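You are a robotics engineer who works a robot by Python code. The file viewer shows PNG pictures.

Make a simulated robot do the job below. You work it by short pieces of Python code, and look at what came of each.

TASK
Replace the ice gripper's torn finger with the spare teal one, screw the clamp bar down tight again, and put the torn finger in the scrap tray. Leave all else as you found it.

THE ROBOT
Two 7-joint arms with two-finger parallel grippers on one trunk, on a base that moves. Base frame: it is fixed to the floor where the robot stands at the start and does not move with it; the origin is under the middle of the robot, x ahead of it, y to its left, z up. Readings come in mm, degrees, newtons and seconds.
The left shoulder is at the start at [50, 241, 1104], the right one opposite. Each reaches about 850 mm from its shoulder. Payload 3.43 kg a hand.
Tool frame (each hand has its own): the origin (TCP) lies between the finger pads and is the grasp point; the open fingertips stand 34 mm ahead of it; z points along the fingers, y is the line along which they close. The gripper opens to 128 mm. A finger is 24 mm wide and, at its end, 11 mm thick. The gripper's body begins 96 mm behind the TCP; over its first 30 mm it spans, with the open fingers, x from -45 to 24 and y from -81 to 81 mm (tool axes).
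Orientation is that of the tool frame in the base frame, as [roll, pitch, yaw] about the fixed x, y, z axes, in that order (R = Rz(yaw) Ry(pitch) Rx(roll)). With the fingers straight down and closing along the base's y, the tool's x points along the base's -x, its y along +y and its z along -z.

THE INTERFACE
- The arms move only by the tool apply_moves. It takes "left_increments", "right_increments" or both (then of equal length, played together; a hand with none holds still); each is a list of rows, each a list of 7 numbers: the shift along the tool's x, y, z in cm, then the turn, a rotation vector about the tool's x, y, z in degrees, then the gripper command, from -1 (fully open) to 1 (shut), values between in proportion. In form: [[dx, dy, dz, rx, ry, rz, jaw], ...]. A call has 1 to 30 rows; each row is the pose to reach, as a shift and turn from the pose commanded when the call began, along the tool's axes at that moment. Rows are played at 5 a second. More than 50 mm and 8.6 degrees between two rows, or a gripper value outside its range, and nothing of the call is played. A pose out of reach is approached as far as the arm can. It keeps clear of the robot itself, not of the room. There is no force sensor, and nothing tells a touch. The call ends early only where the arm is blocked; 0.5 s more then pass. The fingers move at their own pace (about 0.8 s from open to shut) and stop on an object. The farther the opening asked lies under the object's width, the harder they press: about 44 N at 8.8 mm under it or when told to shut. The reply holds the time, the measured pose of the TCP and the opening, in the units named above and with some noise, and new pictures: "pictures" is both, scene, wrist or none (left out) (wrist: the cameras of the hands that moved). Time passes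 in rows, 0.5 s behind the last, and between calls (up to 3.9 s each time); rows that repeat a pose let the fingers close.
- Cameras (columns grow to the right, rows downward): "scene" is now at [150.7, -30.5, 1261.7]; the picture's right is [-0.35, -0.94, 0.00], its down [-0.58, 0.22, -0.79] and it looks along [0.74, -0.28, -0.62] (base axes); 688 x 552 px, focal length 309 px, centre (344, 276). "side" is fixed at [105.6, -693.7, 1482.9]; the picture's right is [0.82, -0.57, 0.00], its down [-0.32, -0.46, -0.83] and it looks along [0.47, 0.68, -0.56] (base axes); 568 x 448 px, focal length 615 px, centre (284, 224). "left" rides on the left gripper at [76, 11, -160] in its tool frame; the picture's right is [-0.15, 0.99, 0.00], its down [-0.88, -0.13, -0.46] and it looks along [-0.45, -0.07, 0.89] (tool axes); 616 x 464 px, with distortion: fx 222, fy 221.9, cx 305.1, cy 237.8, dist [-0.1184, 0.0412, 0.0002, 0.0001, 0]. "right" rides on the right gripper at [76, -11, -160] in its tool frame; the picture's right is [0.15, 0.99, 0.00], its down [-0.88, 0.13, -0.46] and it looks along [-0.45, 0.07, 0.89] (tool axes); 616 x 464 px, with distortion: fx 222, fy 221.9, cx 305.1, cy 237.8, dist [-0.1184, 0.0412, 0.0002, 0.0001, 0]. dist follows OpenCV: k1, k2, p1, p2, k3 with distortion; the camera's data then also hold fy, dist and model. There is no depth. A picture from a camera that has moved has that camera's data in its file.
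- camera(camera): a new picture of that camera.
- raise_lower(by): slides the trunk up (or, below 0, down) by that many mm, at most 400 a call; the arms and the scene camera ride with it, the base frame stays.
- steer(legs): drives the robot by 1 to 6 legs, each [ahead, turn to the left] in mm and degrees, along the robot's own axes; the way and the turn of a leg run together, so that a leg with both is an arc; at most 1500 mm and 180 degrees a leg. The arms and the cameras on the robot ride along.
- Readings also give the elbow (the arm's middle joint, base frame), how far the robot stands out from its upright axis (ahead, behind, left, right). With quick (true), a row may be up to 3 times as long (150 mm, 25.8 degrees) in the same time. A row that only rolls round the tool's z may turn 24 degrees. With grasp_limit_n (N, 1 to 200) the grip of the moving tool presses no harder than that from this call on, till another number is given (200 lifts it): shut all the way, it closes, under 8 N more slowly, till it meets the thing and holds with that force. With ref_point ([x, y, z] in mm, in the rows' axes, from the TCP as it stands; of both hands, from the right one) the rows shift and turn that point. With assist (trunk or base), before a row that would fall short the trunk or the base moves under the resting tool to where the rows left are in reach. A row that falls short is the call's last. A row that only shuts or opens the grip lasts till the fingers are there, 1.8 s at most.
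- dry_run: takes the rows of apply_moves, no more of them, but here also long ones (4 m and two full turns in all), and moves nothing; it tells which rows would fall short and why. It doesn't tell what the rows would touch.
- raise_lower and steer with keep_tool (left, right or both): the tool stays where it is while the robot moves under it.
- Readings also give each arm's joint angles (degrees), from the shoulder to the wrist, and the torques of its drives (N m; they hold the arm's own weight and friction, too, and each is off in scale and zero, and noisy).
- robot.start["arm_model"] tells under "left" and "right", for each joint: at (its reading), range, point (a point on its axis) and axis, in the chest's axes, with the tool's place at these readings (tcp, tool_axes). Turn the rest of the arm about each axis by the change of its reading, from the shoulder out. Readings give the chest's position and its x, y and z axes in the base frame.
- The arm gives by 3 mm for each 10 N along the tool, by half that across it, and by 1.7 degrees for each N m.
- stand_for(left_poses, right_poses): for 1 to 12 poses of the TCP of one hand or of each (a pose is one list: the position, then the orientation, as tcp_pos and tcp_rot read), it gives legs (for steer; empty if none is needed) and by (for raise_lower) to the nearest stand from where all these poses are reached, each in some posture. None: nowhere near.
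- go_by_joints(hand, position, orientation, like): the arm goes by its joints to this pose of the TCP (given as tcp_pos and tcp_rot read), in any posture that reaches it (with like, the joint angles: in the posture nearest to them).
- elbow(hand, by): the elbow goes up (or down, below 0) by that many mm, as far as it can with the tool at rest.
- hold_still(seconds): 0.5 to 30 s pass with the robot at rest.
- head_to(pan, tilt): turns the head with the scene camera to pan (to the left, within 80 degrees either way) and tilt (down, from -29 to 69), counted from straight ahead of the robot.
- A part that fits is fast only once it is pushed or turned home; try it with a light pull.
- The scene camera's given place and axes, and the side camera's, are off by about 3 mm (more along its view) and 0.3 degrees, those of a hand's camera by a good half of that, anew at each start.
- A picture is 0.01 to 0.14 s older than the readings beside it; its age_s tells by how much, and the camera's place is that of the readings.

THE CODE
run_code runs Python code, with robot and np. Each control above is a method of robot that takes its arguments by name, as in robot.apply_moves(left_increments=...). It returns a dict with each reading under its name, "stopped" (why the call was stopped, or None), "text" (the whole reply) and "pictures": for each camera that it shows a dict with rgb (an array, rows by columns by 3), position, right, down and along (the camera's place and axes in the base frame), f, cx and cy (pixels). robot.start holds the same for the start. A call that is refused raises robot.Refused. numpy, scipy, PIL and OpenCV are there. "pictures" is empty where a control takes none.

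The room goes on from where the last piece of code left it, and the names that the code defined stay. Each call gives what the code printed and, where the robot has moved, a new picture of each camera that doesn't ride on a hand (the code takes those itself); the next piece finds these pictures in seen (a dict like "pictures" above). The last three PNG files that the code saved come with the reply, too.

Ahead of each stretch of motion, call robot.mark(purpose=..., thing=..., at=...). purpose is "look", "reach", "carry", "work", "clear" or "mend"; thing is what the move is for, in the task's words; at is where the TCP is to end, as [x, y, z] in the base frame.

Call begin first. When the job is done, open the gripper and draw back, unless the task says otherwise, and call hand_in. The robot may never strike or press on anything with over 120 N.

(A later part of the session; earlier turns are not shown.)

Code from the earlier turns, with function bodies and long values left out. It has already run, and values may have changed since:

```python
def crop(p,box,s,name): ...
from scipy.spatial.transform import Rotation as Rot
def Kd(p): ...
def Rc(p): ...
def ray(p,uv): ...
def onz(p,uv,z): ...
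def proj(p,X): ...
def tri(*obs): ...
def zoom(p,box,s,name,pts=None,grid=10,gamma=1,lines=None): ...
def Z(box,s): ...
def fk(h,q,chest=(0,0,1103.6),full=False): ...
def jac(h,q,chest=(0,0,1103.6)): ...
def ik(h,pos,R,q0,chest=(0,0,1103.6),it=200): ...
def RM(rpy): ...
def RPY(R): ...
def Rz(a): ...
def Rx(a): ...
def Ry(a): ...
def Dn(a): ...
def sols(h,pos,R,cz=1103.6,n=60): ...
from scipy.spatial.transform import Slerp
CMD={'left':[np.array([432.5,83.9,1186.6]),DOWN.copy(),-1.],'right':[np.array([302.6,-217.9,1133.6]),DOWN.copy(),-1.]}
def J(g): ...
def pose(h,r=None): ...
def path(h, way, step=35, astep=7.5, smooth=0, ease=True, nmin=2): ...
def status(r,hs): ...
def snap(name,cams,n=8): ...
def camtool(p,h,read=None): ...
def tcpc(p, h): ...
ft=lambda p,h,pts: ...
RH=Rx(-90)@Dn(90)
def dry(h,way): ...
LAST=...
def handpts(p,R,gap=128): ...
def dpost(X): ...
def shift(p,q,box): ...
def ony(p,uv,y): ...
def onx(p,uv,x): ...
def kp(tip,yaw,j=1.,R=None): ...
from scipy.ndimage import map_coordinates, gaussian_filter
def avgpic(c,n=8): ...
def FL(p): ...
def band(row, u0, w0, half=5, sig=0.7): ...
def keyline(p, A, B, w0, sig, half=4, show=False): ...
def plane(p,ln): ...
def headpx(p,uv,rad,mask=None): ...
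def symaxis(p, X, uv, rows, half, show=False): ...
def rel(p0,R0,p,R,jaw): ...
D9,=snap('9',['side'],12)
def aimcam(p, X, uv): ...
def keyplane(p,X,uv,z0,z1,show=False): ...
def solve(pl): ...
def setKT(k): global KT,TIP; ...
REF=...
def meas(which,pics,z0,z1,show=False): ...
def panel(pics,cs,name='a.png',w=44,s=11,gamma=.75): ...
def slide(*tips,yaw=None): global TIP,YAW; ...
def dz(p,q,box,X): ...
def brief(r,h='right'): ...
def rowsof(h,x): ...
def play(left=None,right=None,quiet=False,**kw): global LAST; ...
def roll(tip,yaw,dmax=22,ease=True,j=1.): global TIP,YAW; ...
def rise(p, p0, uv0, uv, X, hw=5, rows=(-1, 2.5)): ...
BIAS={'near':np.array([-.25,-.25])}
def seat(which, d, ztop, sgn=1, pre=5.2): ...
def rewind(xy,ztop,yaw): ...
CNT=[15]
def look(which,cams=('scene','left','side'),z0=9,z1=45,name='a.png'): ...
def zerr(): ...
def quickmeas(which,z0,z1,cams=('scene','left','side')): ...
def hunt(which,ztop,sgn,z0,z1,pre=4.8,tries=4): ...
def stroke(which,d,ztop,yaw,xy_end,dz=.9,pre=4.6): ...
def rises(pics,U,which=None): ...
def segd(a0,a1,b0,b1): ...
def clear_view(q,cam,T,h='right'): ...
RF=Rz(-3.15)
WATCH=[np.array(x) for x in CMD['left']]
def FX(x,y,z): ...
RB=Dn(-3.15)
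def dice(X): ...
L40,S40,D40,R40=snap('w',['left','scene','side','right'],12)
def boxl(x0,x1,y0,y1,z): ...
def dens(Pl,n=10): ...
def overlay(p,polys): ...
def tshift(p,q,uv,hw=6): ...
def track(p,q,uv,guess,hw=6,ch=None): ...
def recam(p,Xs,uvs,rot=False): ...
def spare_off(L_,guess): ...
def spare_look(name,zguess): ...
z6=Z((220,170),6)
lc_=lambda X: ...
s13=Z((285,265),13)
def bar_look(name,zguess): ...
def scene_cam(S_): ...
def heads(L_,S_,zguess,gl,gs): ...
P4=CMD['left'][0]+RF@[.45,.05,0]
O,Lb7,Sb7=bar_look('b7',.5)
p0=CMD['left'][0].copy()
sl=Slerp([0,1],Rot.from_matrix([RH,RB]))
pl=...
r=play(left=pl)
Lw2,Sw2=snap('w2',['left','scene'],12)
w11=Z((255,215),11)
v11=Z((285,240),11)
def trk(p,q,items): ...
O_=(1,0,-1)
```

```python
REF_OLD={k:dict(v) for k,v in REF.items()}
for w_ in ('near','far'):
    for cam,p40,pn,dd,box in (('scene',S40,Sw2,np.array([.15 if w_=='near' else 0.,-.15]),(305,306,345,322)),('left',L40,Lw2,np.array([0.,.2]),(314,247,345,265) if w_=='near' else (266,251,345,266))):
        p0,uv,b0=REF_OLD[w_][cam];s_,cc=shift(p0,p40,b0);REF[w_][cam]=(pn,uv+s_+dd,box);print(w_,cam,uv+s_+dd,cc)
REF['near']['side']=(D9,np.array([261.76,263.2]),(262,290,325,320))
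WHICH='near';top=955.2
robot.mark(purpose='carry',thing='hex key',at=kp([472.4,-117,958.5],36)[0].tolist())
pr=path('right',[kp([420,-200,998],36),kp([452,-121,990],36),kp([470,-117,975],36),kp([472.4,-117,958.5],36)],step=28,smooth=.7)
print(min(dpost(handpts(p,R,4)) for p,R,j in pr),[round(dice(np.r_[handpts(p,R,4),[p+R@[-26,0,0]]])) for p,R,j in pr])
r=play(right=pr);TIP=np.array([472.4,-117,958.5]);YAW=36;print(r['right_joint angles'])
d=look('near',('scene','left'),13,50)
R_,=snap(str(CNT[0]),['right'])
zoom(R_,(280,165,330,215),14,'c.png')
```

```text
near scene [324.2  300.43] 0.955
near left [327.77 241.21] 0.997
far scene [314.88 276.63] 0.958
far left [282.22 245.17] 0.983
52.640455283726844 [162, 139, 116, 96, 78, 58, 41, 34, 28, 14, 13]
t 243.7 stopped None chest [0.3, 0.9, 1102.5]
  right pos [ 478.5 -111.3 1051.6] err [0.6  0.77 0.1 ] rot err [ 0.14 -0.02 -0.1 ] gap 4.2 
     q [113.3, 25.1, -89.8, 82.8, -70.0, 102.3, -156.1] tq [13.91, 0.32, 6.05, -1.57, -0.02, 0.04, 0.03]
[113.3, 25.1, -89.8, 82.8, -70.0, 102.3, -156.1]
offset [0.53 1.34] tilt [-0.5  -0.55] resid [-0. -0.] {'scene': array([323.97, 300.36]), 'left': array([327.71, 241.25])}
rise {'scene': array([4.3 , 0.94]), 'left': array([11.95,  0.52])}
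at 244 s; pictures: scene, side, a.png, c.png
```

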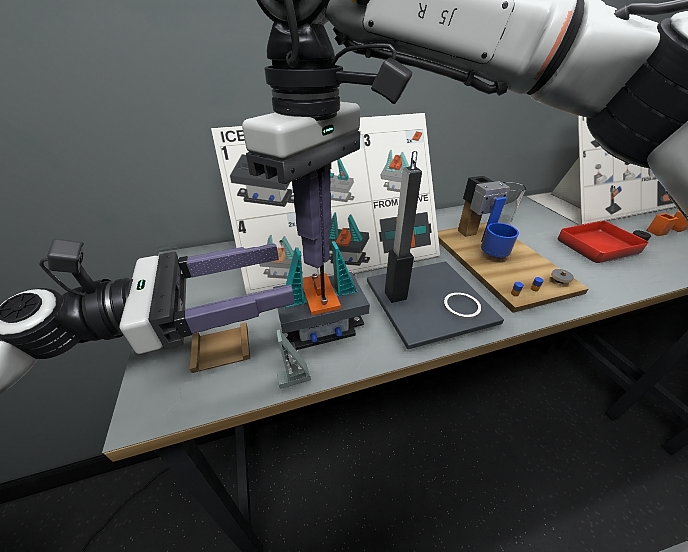

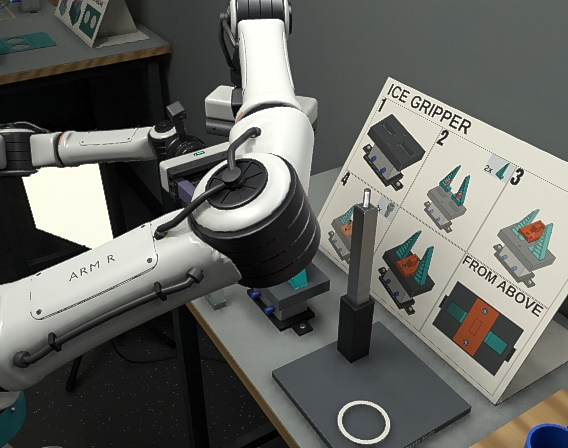

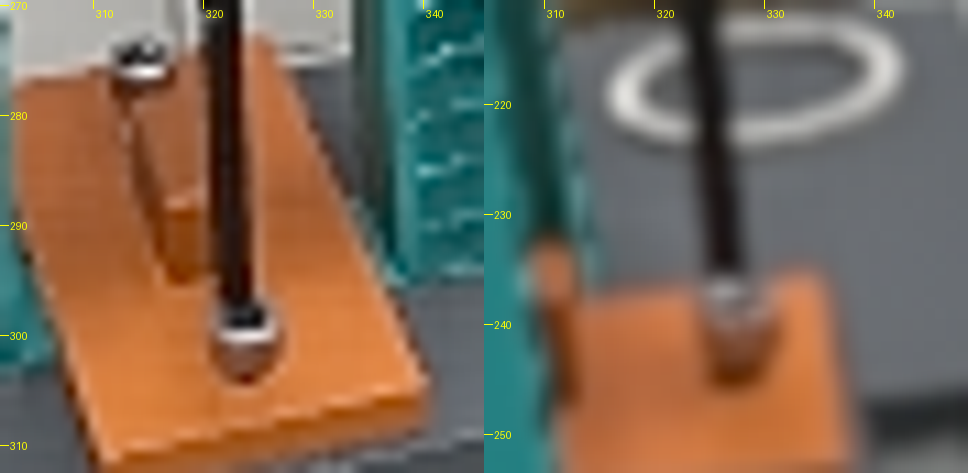

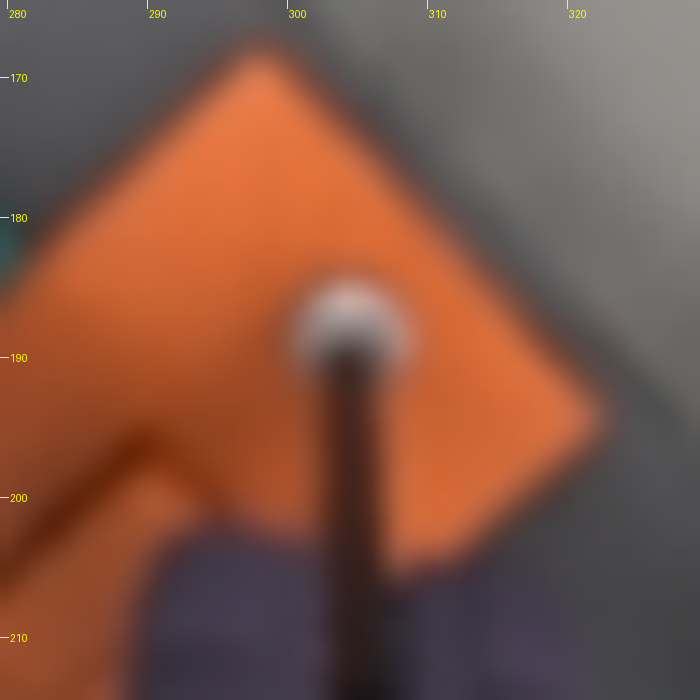

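```python
def rise(p,p0,uv0,uv,X,hw=5,rows=(-1,2.5)):
    Y=lambda q:FL(q)[...,2]*.6+FL(q)[...,1]*.4
    dv,du=np.meshgrid(np.arange(rows[0],rows[1]+.01,.5),np.arange(-hw,hw+.01,.5),indexing='ij')
    T=map_coordinates(Y(p0),[uv0[1]+dv,uv0[0]+du],order=3).ravel();best=[]
    e=proj(p,[X,X+[0,0,1]]);e=e[1]-e[0];o=np.array([int(uv[0])-30,int(uv[1])-30]);Yp=Y(p)[o[1]:o[1]+60,o[0]:o[0]+60]
    hs_=np.arange(-2,5.6,.05)
    for h in hs_:
        q=uv+e*h-o;best.append(np.corrcoef(T,map_coordinates(Yp,[q[1]+dv,q[0]+du],order=3).ravel())[0,1])
    i=int(np.argmax(best));return round(hs_[i],2),round(best[i],2)
robot.mark(purpose='work',thing='near screw of the clamp bar',at=kp([472.4,-116.9,949.7],-280)[0].tolist())
xy=TIP[:2]-(d-BIAS['near'])*.9
r=play(right=slide([*xy,957.5],[*xy,955.7],[*xy,953.5],[*xy,951.2]),quiet=True);brief(r)
d=look('near',('scene','left'),12,46,'a.png')
if np.linalg.norm(d-BIAS['near'])<1.0:
    x=roll([*xy,950.6],YAW-21,7,ease=False)+roll([472.4,-116.9,950.3],YAW-42,14,ease=False)+roll([472.4,-116.9,949.7],-280)
    r=play(right=x,quiet=True);brief(r)
    d=look('near',z0=12,z1=46,name='b.png')
```

```text
yaw 36 tip cmd [ 471.47 -117.94  951.2 ] err [-0.17  1.09  0.6 ] rot [ 0.54 -0.23  0.1 ] gap 4.2 tq [12.85, 0.03, 5.31, -1.65, 0.17, 0.86, -0.05] q7 -155.6 
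offset [-0.31  0.47] tilt [-0.75 -1.02] resid [0. 0.] {'scene': array([324.03, 300.35]), 'left': array([327.73, 241.07])}
rise {'scene': array([4.25, 0.92]), 'left': array([4.75, 0.79])}
yaw -280 tip cmd [ 472.4 -116.9  949.7] err [-0.84 -0.11  1.2 ] rot [-0.15 -0.28 -0.3 ] gap 4.2 tq [11.75, 0.53, 3.64, -3.31, 0.23, -0.05, 0.05] q7 146.6 
offset [0.09 0.49] tilt [-0.55 -0.14] resid [ 0.04 -0.08 -0.08] {'scene': array([324.39, 300.59]), 'left': array([327.6 , 241.38]), 'side': array([261.76, 263.2 ])}
rise {'scene': array([3.3 , 0.76]), 'left': array([3.65, 0.93]), 'side': array([3.35, 0.96])}
at 250 s; pictures: scene, side, a.png, b.png
```

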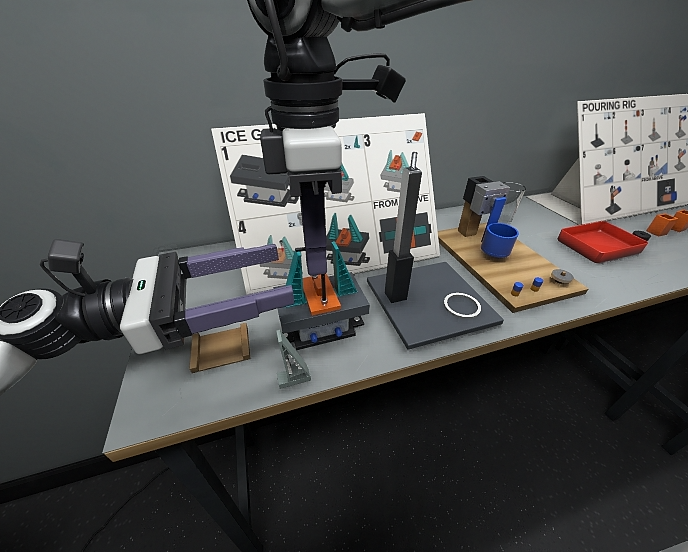

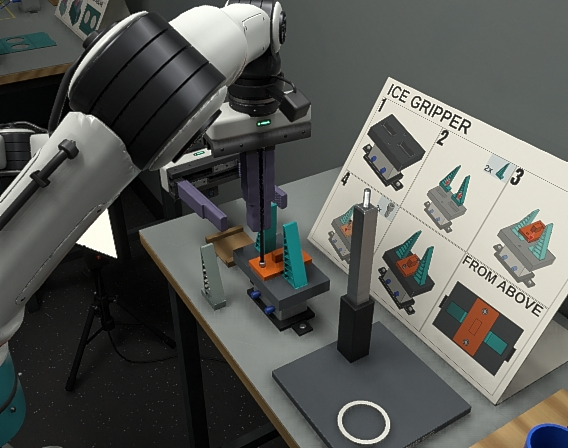

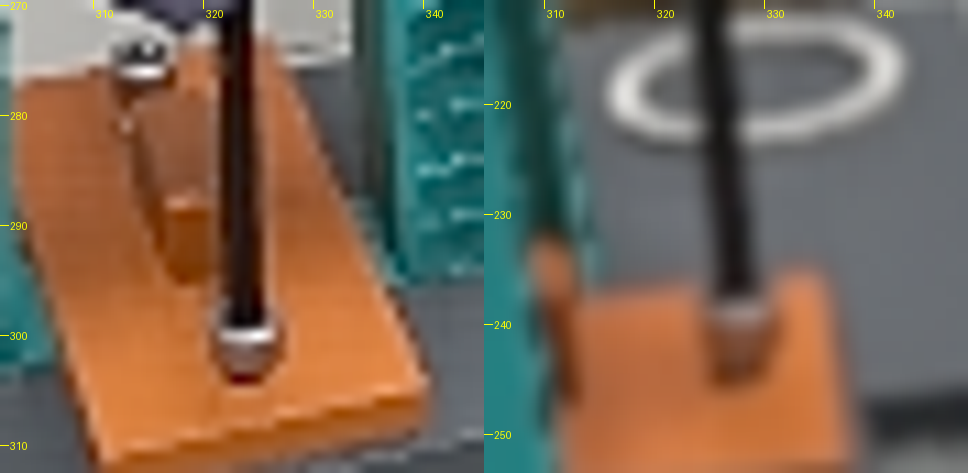

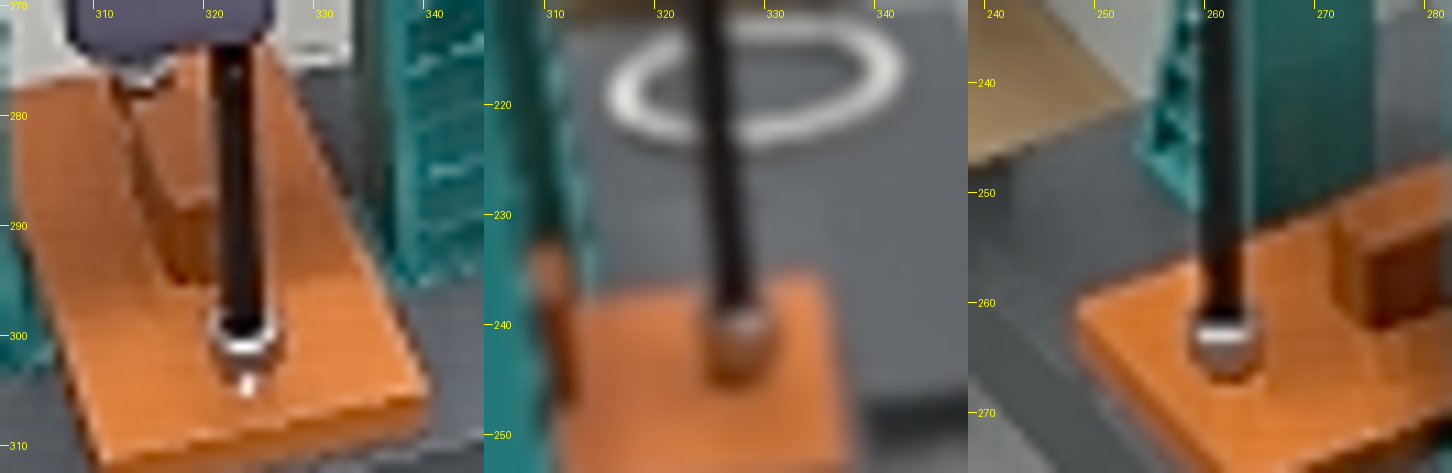

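```python
def hop(xy,yaw,zend):
    global TIP,YAW
    s=np.sign(yaw-YAW);a0=TIP[:2].copy();xy=np.array(xy,float);y0=YAW
    x=slide([*a0,TIP[2]+6],[*a0,967])
    for i,(f,z) in enumerate(((.1,975),(.36,976),(.65,976),(.9,975),(1,970))):
        TIP=np.r_[a0+(xy-a0)*f,z];YAW=y0+s*8*(i+1);x+=[kp(TIP,YAW)]
    x+=roll([*xy,zend],yaw)
    r=play(right=x,quiet=True);brief(r)
WHICH='far';top=955.0
robot.mark(purpose='carry',thing='hex key',at=kp([530.5,-120.3,958],34)[0].tolist())
hop([530.5,-120.3],34,958)
d=look('far',('scene','left'),13,50)
R_,=snap(str(CNT[0]),['right'])
zoom(R_,(280,165,330,215),14,'c.png')
```

```text
yaw 34 tip cmd [ 530.5 -120.3  958. ] err [ 0.13 -0.04  0.2 ] rot [ 0.17 -0.25 -0.1 ] gap 4.2 tq [15.88, 0.52, 5.76, -1.14, -0.1, 0.08, 0.0] q7 -165.0 
offset [0.48 1.74] tilt [-0.71 -1.36] resid [0. 0.] {'scene': array([314.92, 277.13]), 'left': array([282.13, 245.21])}
rise {'scene': array([4.65, 0.74]), 'left': array([3.95, 0.47])}
at 256 s; pictures: scene, side, a.png, c.png
```

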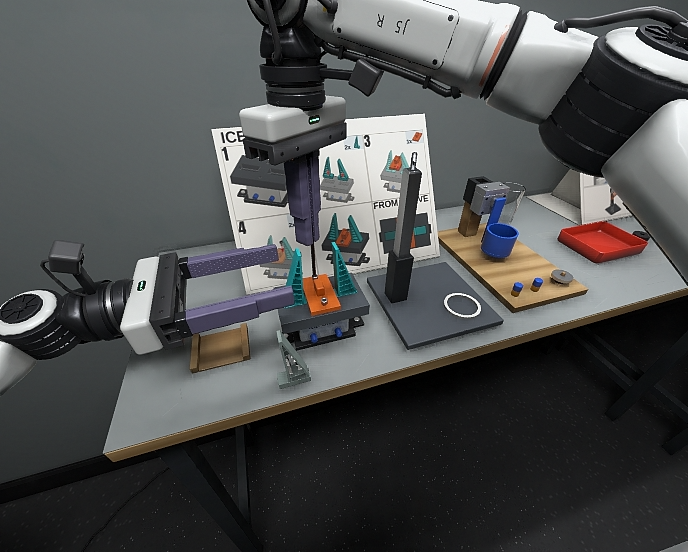

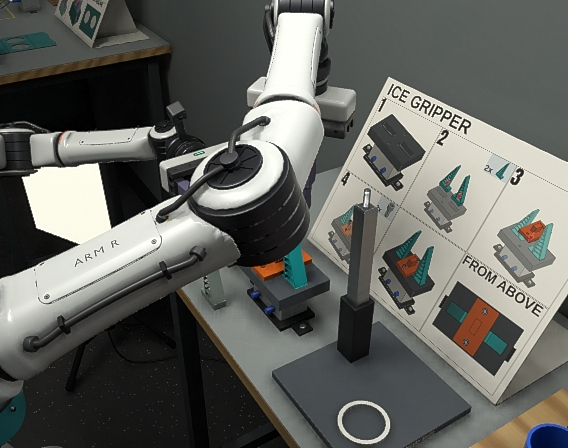

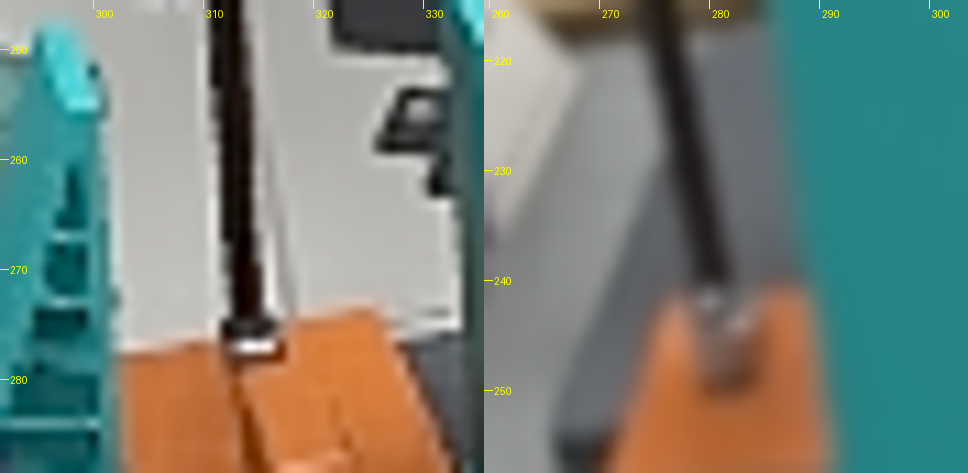

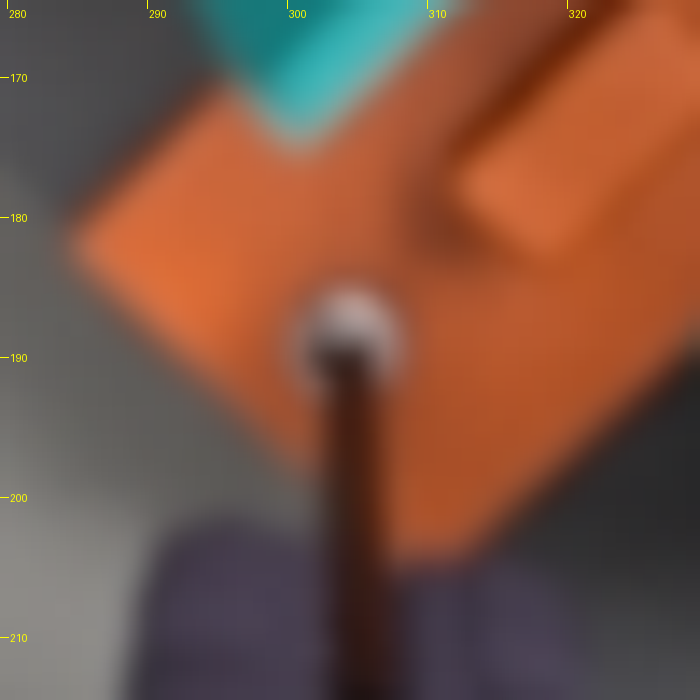

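```python
BIAS['far']=np.array([0,.45]);BIAS['near']=np.array([-.15,.45])
robot.mark(purpose='work',thing='far screw of the clamp bar',at=kp([530.5,-120.2,949.5],-284)[0].tolist())
xy=TIP[:2]-[.6,1.1]
r=play(right=slide([*xy,957.2],[*xy,955.5],[*xy,953.2],[*xy,951]),quiet=True);brief(r)
d=look('far',('scene','left'),12,46,'a.png')
if np.linalg.norm(d-BIAS['far'])<1.0:
    x=roll([*xy,950.4],YAW-21,7,ease=False)+roll([530.5,-120.2,950.1],YAW-42,14,ease=False)+roll([530.5,-120.2,949.5],-284)
    r=play(right=x,quiet=True);brief(r)
    d=look('far',('scene','left'),z0=12,z1=46,name='b.png')
```

```text
yaw 34 tip cmd [ 529.9 -121.4  951. ] err [-0.49  0.97  5.1 ] rot [ 0.36 -0.36 -0.2 ] gap 4.2 tq [11.84, 0.36, 3.94, -0.69, -0.11, 0.23, 0.04] q7 -164.8 
offset [0.74 0.01] tilt [-1.28 -0.67] resid [-0.  0.] {'scene': array([314.66, 276.39]), 'left': array([282.03, 245.32])}
rise {'scene': array([5.  , 0.77]), 'left': array([4.5 , 0.91])}
yaw -284 tip cmd [ 530.5 -120.2  949.5] err [0.31 1.22 4.5 ] rot [-0.15 -0.17 -0.2 ] gap 4.2 tq [12.4, 0.06, 2.67, -3.19, -0.2, -0.06, 0.04] q7 144.4 
offset [0.45 0.68] tilt [-0.68 -0.86] resid [0. 0.] {'scene': array([314.96, 277.2 ]), 'left': array([281.95, 245.41])}
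rise {'scene': array([3.5 , 0.73]), 'left': array([3.5 , 0.95])}
at 263 s; pictures: scene, side, a.png, b.png
```

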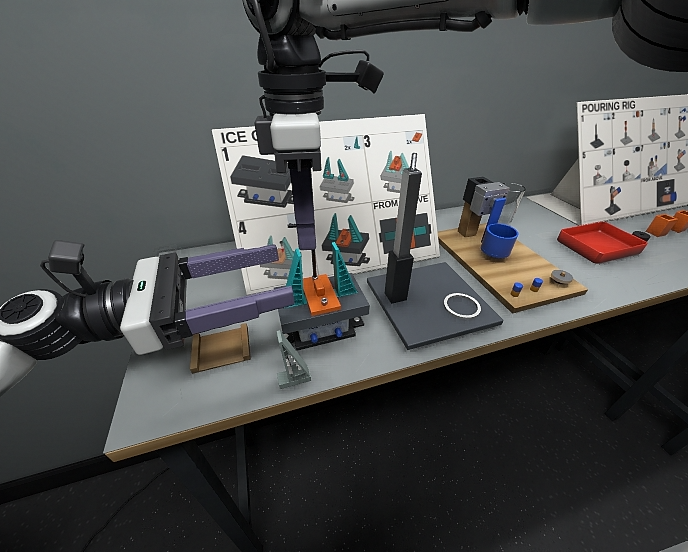

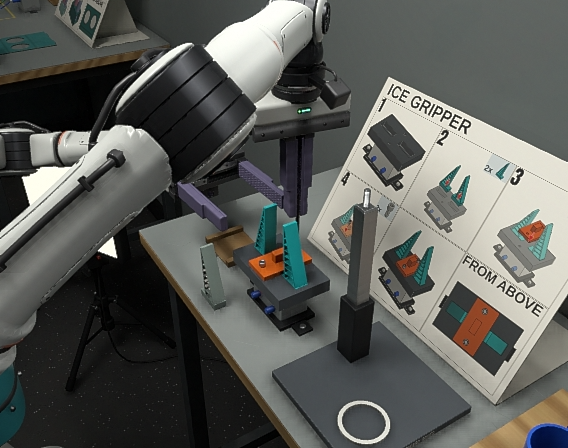

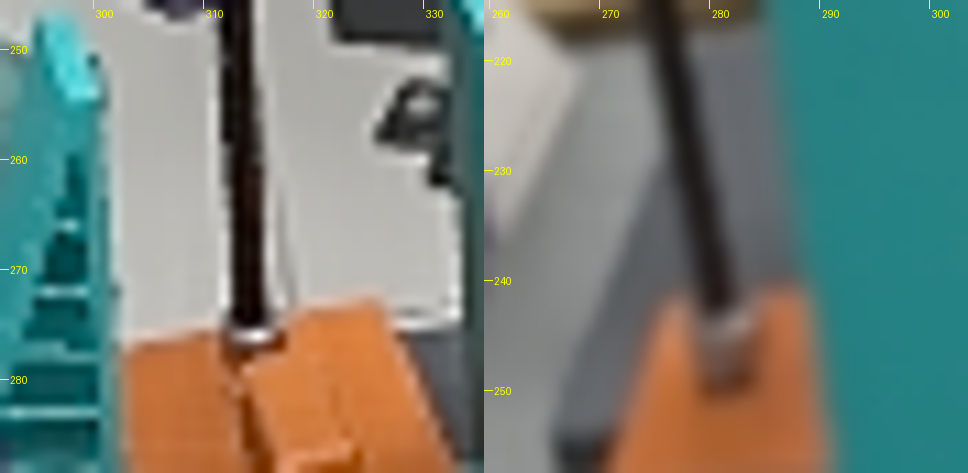

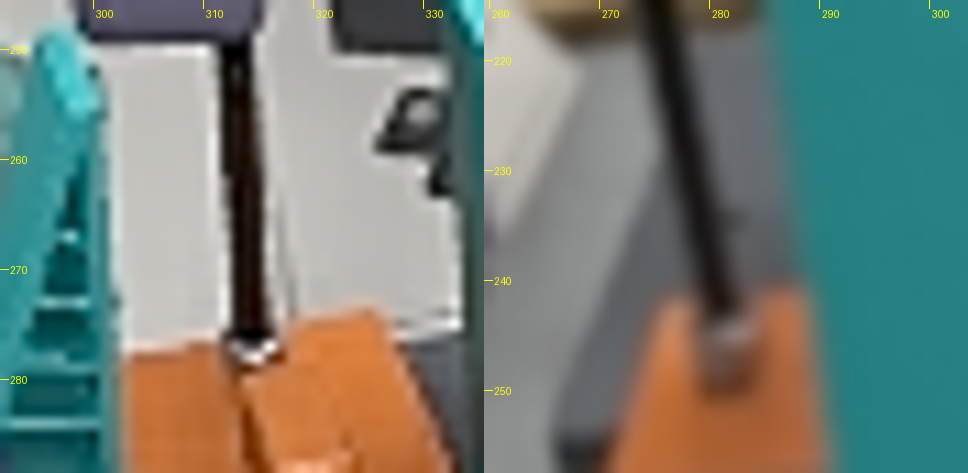

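```python
BIAS['far']=np.array([.2,.5])
for top,nm in ((954.0,'a.png'),(953.1,'b.png')):
    robot.mark(purpose='work',thing='far screw of the clamp bar',at=kp([530.5,-120.2,top-5.5],-284)[0].tolist())
    y0=36 if zerr()>3.4 else 21
    rewind([530.2,-120.9],top,y0)
    d=look('far',('scene','left'),12,50,None)
    stroke('far',d,top,-284,[530.5,-120.2],dz=-.9)
    d=look('far',('scene','left'),12,44,nm)
```

```text
yaw 36 tip cmd [ 530.2 -120.9  957. ] err [-0.67  1.32  0.1 ] rot [ 0.16  0.12 -0.3 ] gap 4.2 tq [15.86, 0.08, 5.82, -0.97, -0.07, 0.12, -0.04] q7 -166.4 
offset [-1.04  1.25] tilt [-0.43 -0.64] resid [0. 0.] {'scene': array([315.19, 276.92]), 'left': array([282.16, 245.26])}
rise {'scene': array([4.35, 0.64]), 'left': array([3.45, 0.79])}
yaw -27 tip cmd [ 530.5 -120.2  949.4] err [-0.6   0.07  4.  ] rot [0.27 0.09 0.5 ] gap 4.2 tq [12.23, -0.05, 3.24, -0.89, -0.34, -0.17, 0.04] q7 -105.4 
yaw -284 tip cmd [ 530.5 -120.2  948.5] err [-1.29  0.25  4.5 ] rot [0.32 0.03 0.2 ] gap 4.2 tq [12.45, 0.82, 2.77, -2.74, -0.11, -0.11, 0.03] q7 144.9 
offset [0.25 1.38] tilt [-0.43 -1.24] resid [-0. -0.] {'scene': array([315.21, 276.91]), 'left': array([281.84, 245.44])}
rise {'scene': array([2.75, 0.65]), 'left': array([2.35, 0.94])}
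yaw 36 tip cmd [ 530.2 -120.9  956.1] err [0.51 0.56 0.8 ] rot [-0.16 -0.12 -0.1 ] gap 4.2 tq [15.55, -0.34, 5.61, -1.15, -0.07, 0.14, 0.01] q7 -166.7 
offset [ 1.13 -0.81] tilt [-0.71 -0.83] resid [-0. -0.] {'scene': array([314.51, 277.29]), 'left': array([282.15, 245.22])}
rise {'scene': array([2.85, 0.89]), 'left': array([6.3 , 0.63])}
yaw -27 tip cmd [ 530.5 -120.2  948.5] err [ 0.05 -0.03  1.4 ] rot [-0.13  0.4   0.  ] gap 4.2 tq [14.18, 0.52, 4.99, -1.82, -0.27, -0.27, 0.03] q7 -105.2 
yaw -284 tip cmd [ 530.5 -120.2  947.6] err [0.23 0.6  0.7 ] rot [-0.14 -0.17  0.3 ] gap 4.2 tq [13.3, -0.15, 4.02, -3.46, 0.03, 0.13, -0.05] q7 145.6 
offset [0.28 1.16] tilt [-0.64 -0.93] resid [0. 0.] {'scene': array([315.1 , 276.86]), 'left': array([282.11, 245.27])}
rise {'scene': array([1.7 , 0.69]), 'left': array([1.65, 0.84])}
at 288 s; pictures: scene, side, a.png, b.png
```

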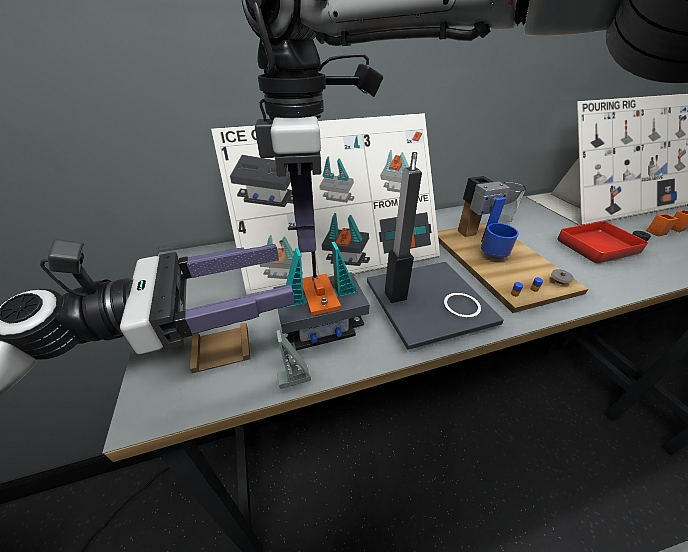

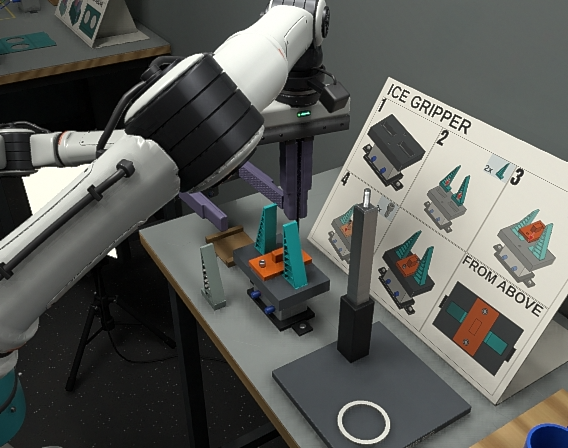

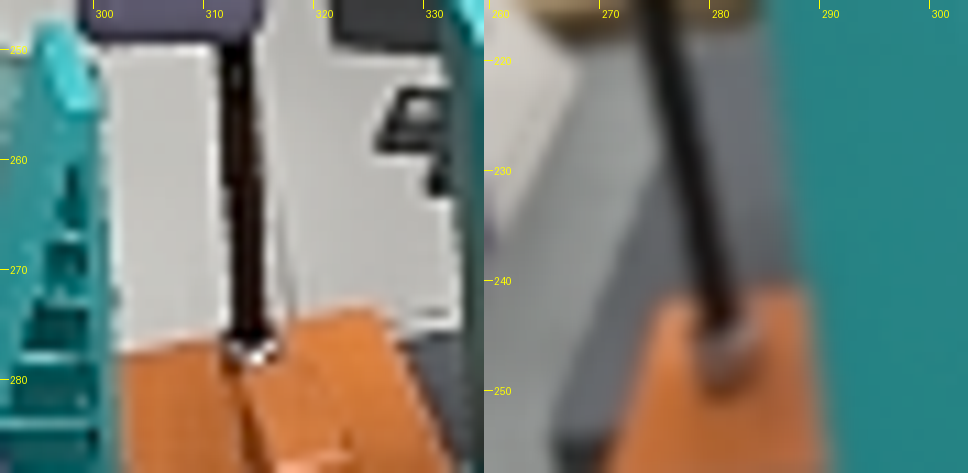

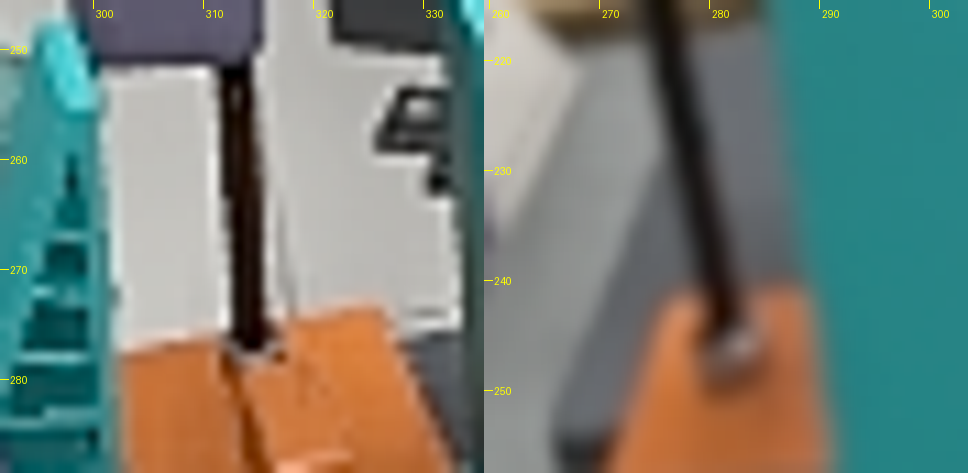

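```python
BIAS['far']=np.array([.2,.8])
top=952.2
robot.mark(purpose='work',thing='far screw of the clamp bar',at=kp([530.5,-120.2,top-5.5],-284)[0].tolist())
rewind([530.3,-120.5],top,21)
d=look('far',('scene','left'),11,49,None)
stroke('far',d,top,-284,[530.5,-120.2],dz=-.9)
d=look('far',('scene','left'),10,43,'a.png')
top=951.3
y0=36 if zerr()>3.4 else 21
rewind([530.3,-120.5],top,y0)
d=look('far',('scene','left'),10,48,'b.png')
```

```text
yaw 21 tip cmd [ 530.3 -120.5  955.2] err [0.31 1.12 1.9 ] rot [ 0.07 -0.19 -0.  ] gap 4.2 tq [15.09, -0.38, 5.77, -1.46, 0.08, 0.15, -0.03] q7 -152.2 
offset [1.49 0.85] tilt [-0.92 -0.45] resid [0. 0.] {'scene': array([315.03, 277.07]), 'left': array([282.03, 245.18])}
rise {'scene': array([2.35, 0.76]), 'left': array([1.9 , 0.67])}
yaw -284 tip cmd [ 530.5 -120.2  946.7] err [-0.11 -0.04  3.3 ] rot [ 0.48 -0.12 -0.3 ] gap 4.2 tq [12.57, -0.03, 3.49, -3.02, -0.08, 0.88, -0.03] q7 146.6 
offset [0.27 1.06] tilt [-0.81 -1.69] resid [-0. -0.] {'scene': array([315.16, 277.77]), 'left': array([282.08, 245.21])}
rise {'scene': array([1.65, 0.86]), 'left': array([1. , 0.9])}
yaw 21 tip cmd [ 530.3 -120.5  954.3] err [ 2.06 -1.2   2.4 ] rot [ 0.07 -0.19 -0.  ] gap 4.2 tq [15.12, 0.45, 5.89, -0.98, -0.05, -0.03, -0.03] q7 -152.1 
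offset [1.79 0.76] tilt [-0.9  -0.49] resid [0. 0.] {'scene': array([315.13, 277.  ]), 'left': array([282.15, 245.22])}
rise {'scene': array([1.35, 0.74]), 'left': array([1.15, 0.79])}
at 305 s; pictures: scene, side, a.png, b.png
```

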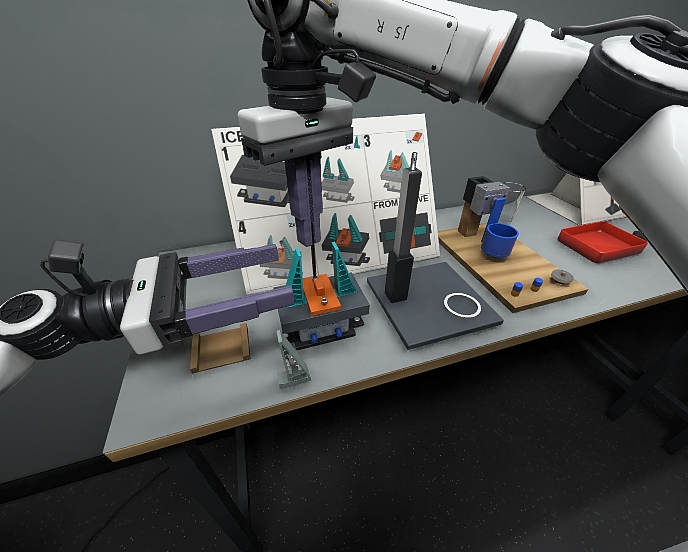

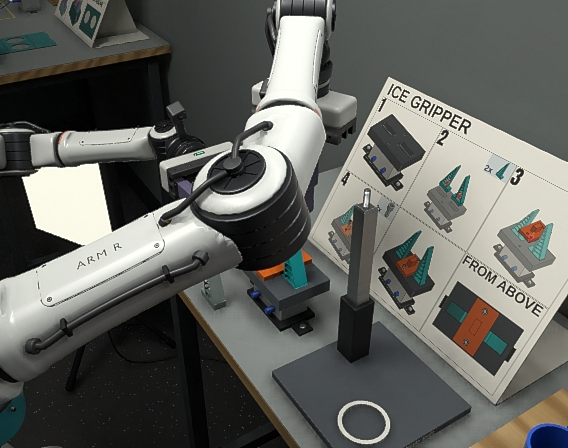

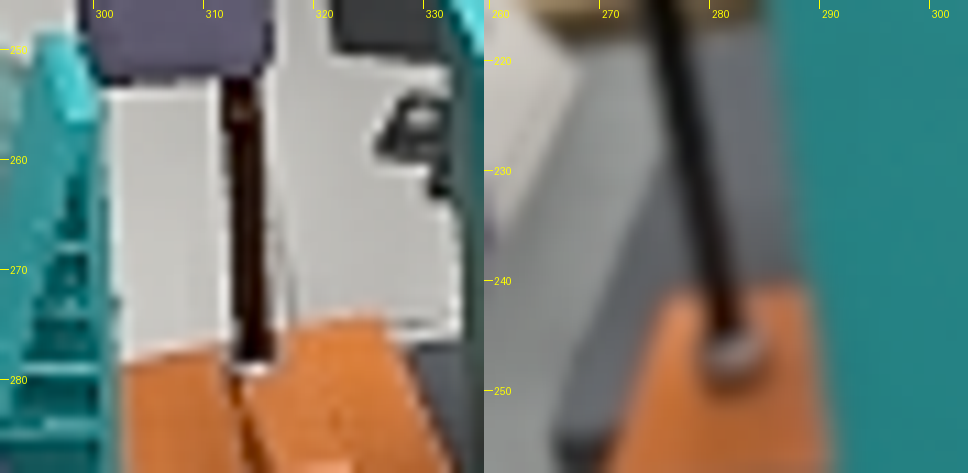

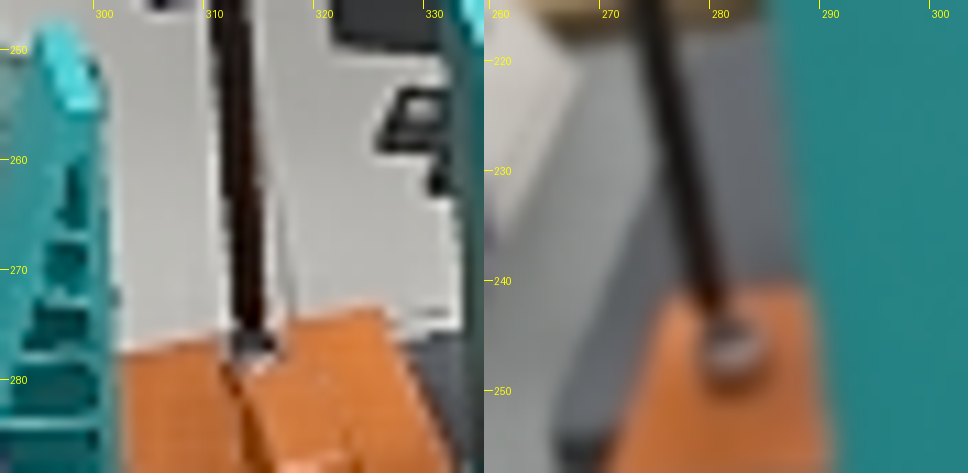

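```python
def feel(tip,ymin,step=15,tq=.22):
    while YAW>ymin:
        r=play(right=roll(tip,YAW-step,7.6,ease=False),quiet=True)
        p,R=pose('right');lag=Rot.from_matrix(R@CMD['right'][1].T).as_rotvec(degrees=True)[2];t=r['right_joint torques'][6]
        print('yaw',YAW,'tq7',t,'lag',round(lag,2),'gap',r['right_finger_gap'],'zerr',round(zerr(),1),r['stopped'] or '')
        if abs(t)>tq or r['right_finger_gap']>4.8 or r['stopped']: return True
    return False
robot.mark(purpose='work',thing='far screw of the clamp bar',at=kp([530.5,-120.2,946],-200)[0].tolist())
stroke('far',d,top,-119,[530.5,-120.2],dz=-.4)
hit=abs(LAST['right_joint torques'][6])>.22 or feel([530.5,-120.2,946],-280)
print(hit)
d=look('far',('scene','left'),9,42,'a.png')
R_,=snap(str(CNT[0]),['right'])
zoom(R_,(270,165,340,265),9,'c.png',gamma=.6)
```

```text
yaw -119 tip cmd [ 530.5 -120.2  946.3] err [-1.31  0.91  1.4 ] rot [ 0.15  0.26 -0.2 ] gap 4.2 tq [13.31, -0.17, 4.87, -2.37, -0.42, 0.01, 0.04] q7 -12.4 
yaw -134 tq7 0.05 lag -0.3 gap 4.2 zerr 2.9 
yaw -149 tq7 0.04 lag 0.1 gap 4.2 zerr 1.8 
yaw -164 tq7 -0.02 lag -0.2 gap 4.2 zerr 1.4 
yaw -179 tq7 0.15 lag 0.1 gap 4.2 zerr 2.0 
yaw -194 tq7 0.2 lag 0.1 gap 4.2 zerr 1.9 
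yaw -209 tq7 0.23 lag 0.2 gap 4.2 zerr 0.9 
True
offset [0.46 0.78] tilt [-0.22 -1.64] resid [-0. -0.] {'scene': array([314.89, 276.71]), 'left': array([282.06, 245.43])}
rise {'scene': array([0.4 , 0.73]), 'left': array([0.95, 0.8 ])}
at 314 s; pictures: scene, side, a.png, c.png
```

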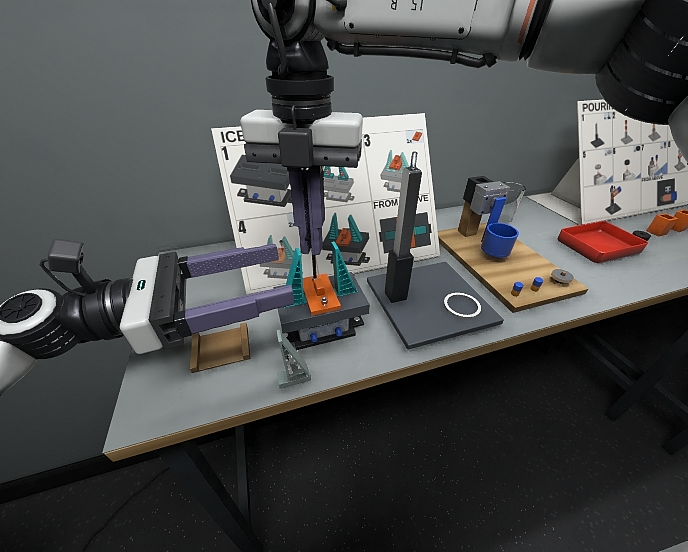

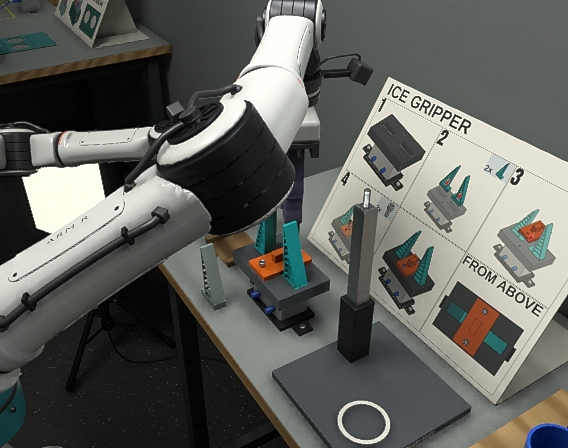

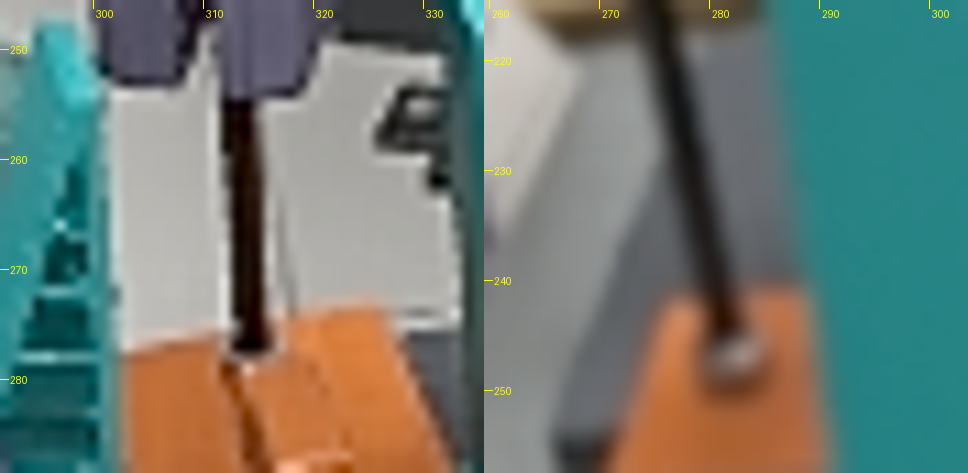

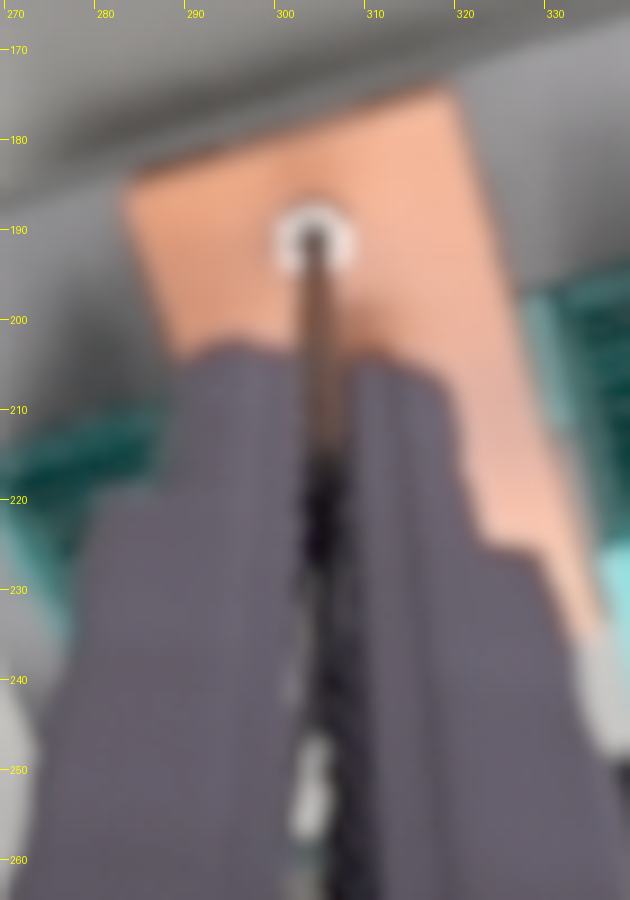

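```python
hit=feel([530.5,-120.2,945.7],-285,10,.5);print(hit)
d=look('far',('scene','left'),9,42,'a.png')
R_,=snap(str(CNT[0]),['right'])
zoom(R_,(270,165,340,265),9,'c.png',gamma=.6)
```

```text
yaw -219 tq7 0.24 lag 0.1 gap 4.2 zerr 2.8 
yaw -229 tq7 0.28 lag 0.2 gap 4.2 zerr 2.3 
yaw -239 tq7 0.29 lag 0.1 gap 4.2 zerr 2.8 
yaw -249 tq7 0.35 lag 0.6 gap 4.2 zerr 3.0 
yaw -259 tq7 0.32 lag 0.3 gap 4.2 zerr 3.3 
yaw -269 tq7 0.4 lag 0.6 gap 4.2 zerr 2.3 
yaw -279 tq7 0.42 lag 0.4 gap 4.2 zerr 3.6 
yaw -289 tq7 0.45 lag 0.8 gap 4.3 zerr 3.4 
False
offset [0.12 1.06] tilt [-0.16 -1.6 ] resid [-0. -0.] {'scene': array([315.09, 276.87]), 'left': array([282.11, 245.48])}
rise {'scene': array([0.65, 0.72]), 'left': array([1.  , 0.78])}
at 320 s; pictures: scene, side, a.png, c.png
```

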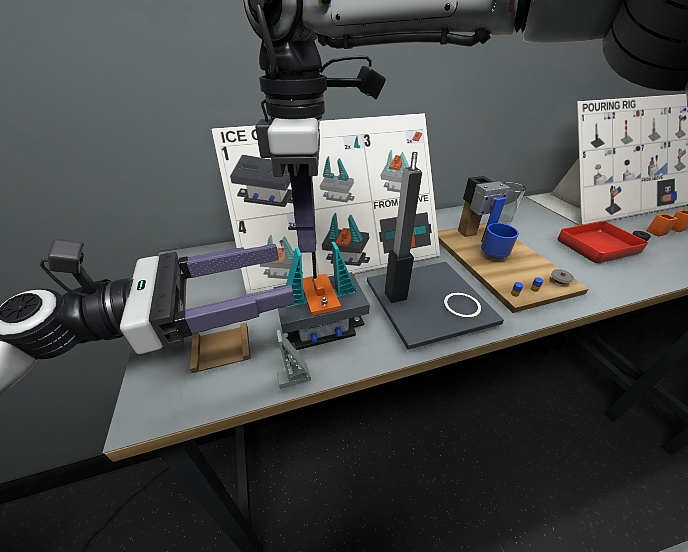

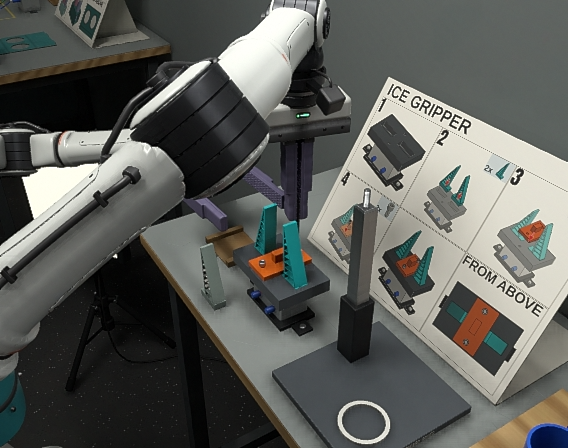

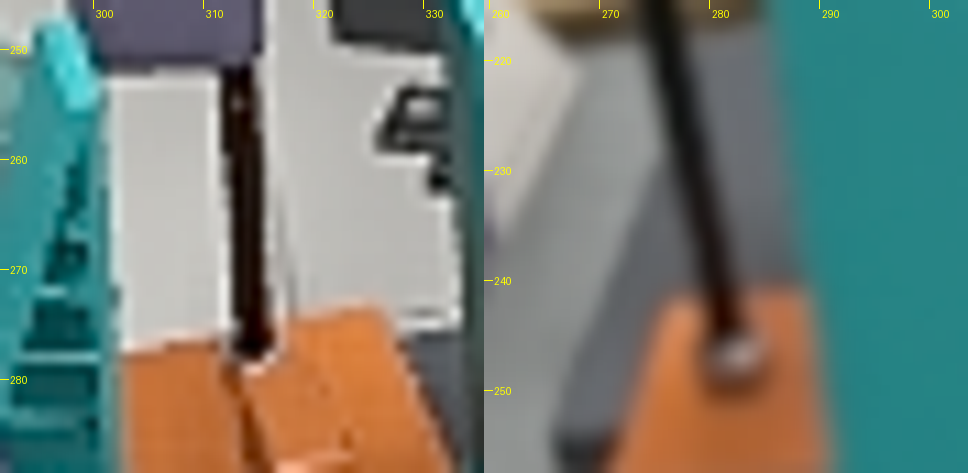

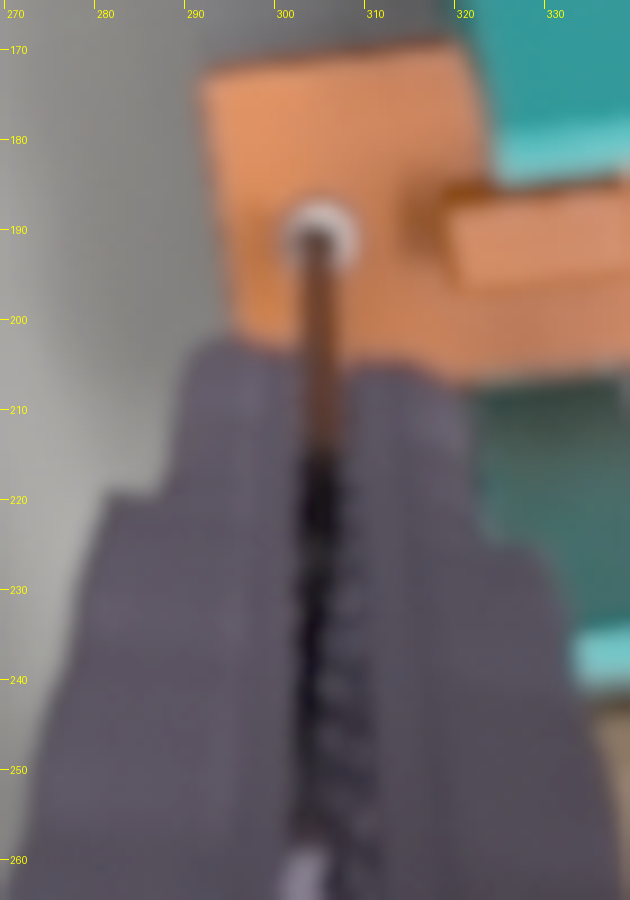

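```python
robot.mark(purpose='work',thing='far screw of the clamp bar',at=kp([530.5,-120.2,953.7],-104)[0].tolist())
x=roll(TIP,-284,7,ease=False)
ztop=950.7
x+=slide([*TIP[:2],949.7],[*TIP[:2],953.7])+roll([530.5,-120.2,953.7],-104)
r=play(right=x,quiet=True);brief(r)
d=look('far',('scene','left'))
print(d)
```

```text
yaw -104 tip cmd [ 530.5 -120.2  953.7] err [1.33 0.73 0.8 ] rot [ 0.12  0.07 -0.1 ] gap 4.2 tq [14.66, -0.4, 5.5, -2.18, -0.02, -0.01, 0.03] q7 -27.7 
offset [2.41 0.4 ] tilt [ 0.14 -0.14] resid [ 0. -0.] {'scene': array([314.93, 276.94]), 'left': array([282.23, 245.42])}
rise {'scene': array([0.95, 0.8 ]), 'left': array([5.65, 0.36])}
[2.41 0.4 ]
at 324 s; pictures: scene, side, a.png
```

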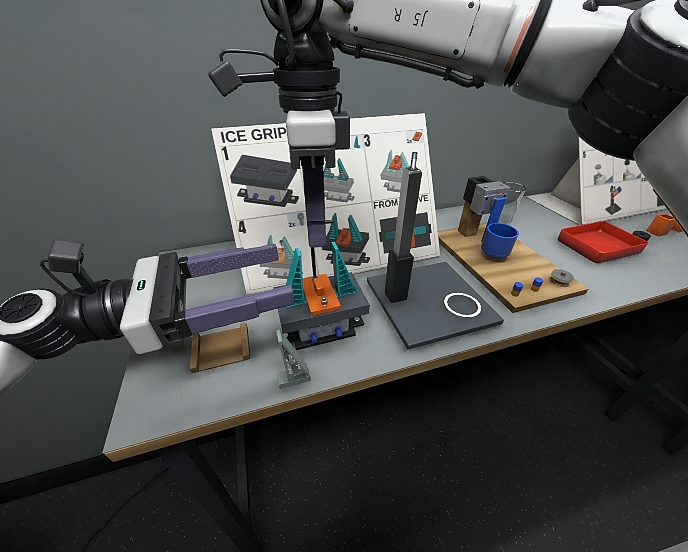

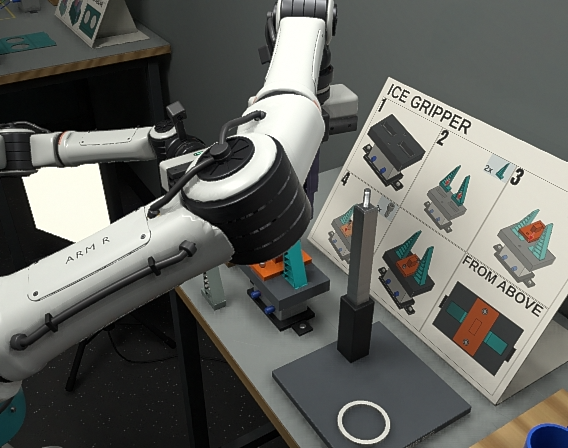

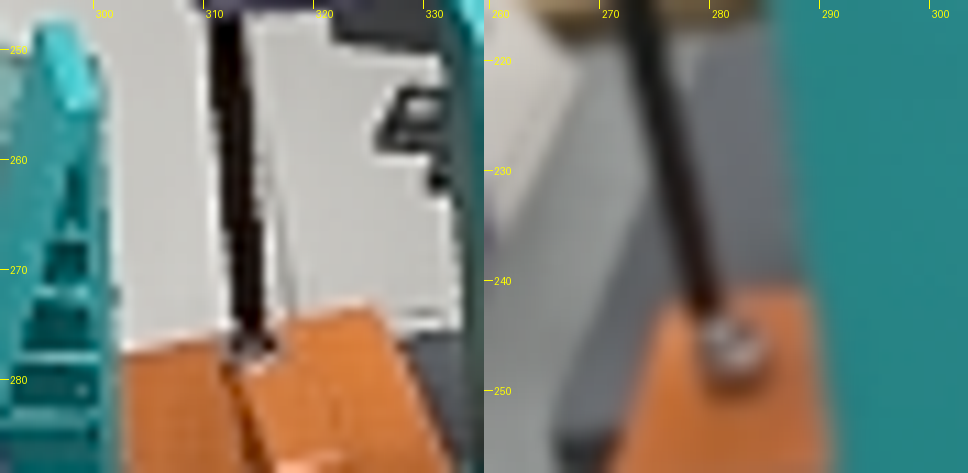

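```python
robot.mark(purpose='work',thing='far screw of the clamp bar',at=kp([528.4,-119.8,945.7],-150)[0].tolist())
xy=TIP[:2]-(d-BIAS['far'])*.95
x=slide([*xy,952.9],[*xy,951.2],[*xy,948.2],[*xy,945.7])
r=play(right=x,quiet=True);brief(r);print(zerr())
feel(TIP.copy(),-134,10,.65)
```

```text
yaw -104 tip cmd [ 528.4  -119.82  945.7 ] err [ 0.31 -0.29  3.  ] rot [ 0.12  0.07 -0.1 ] gap 4.2 tq [13.79, -0.62, 5.18, -2.14, 0.01, 0.04, -0.04] q7 -27.2 
2.9999999999995453
yaw -114 tq7 0.44 lag 0.7 gap 4.2 zerr 1.7 
yaw -124 tq7 0.47 lag 0.7 gap 4.3 zerr 1.2 
yaw -134 tq7 0.5 lag 0.8 gap 4.3 zerr 2.7
at 327 s; pictures: scene, side
```

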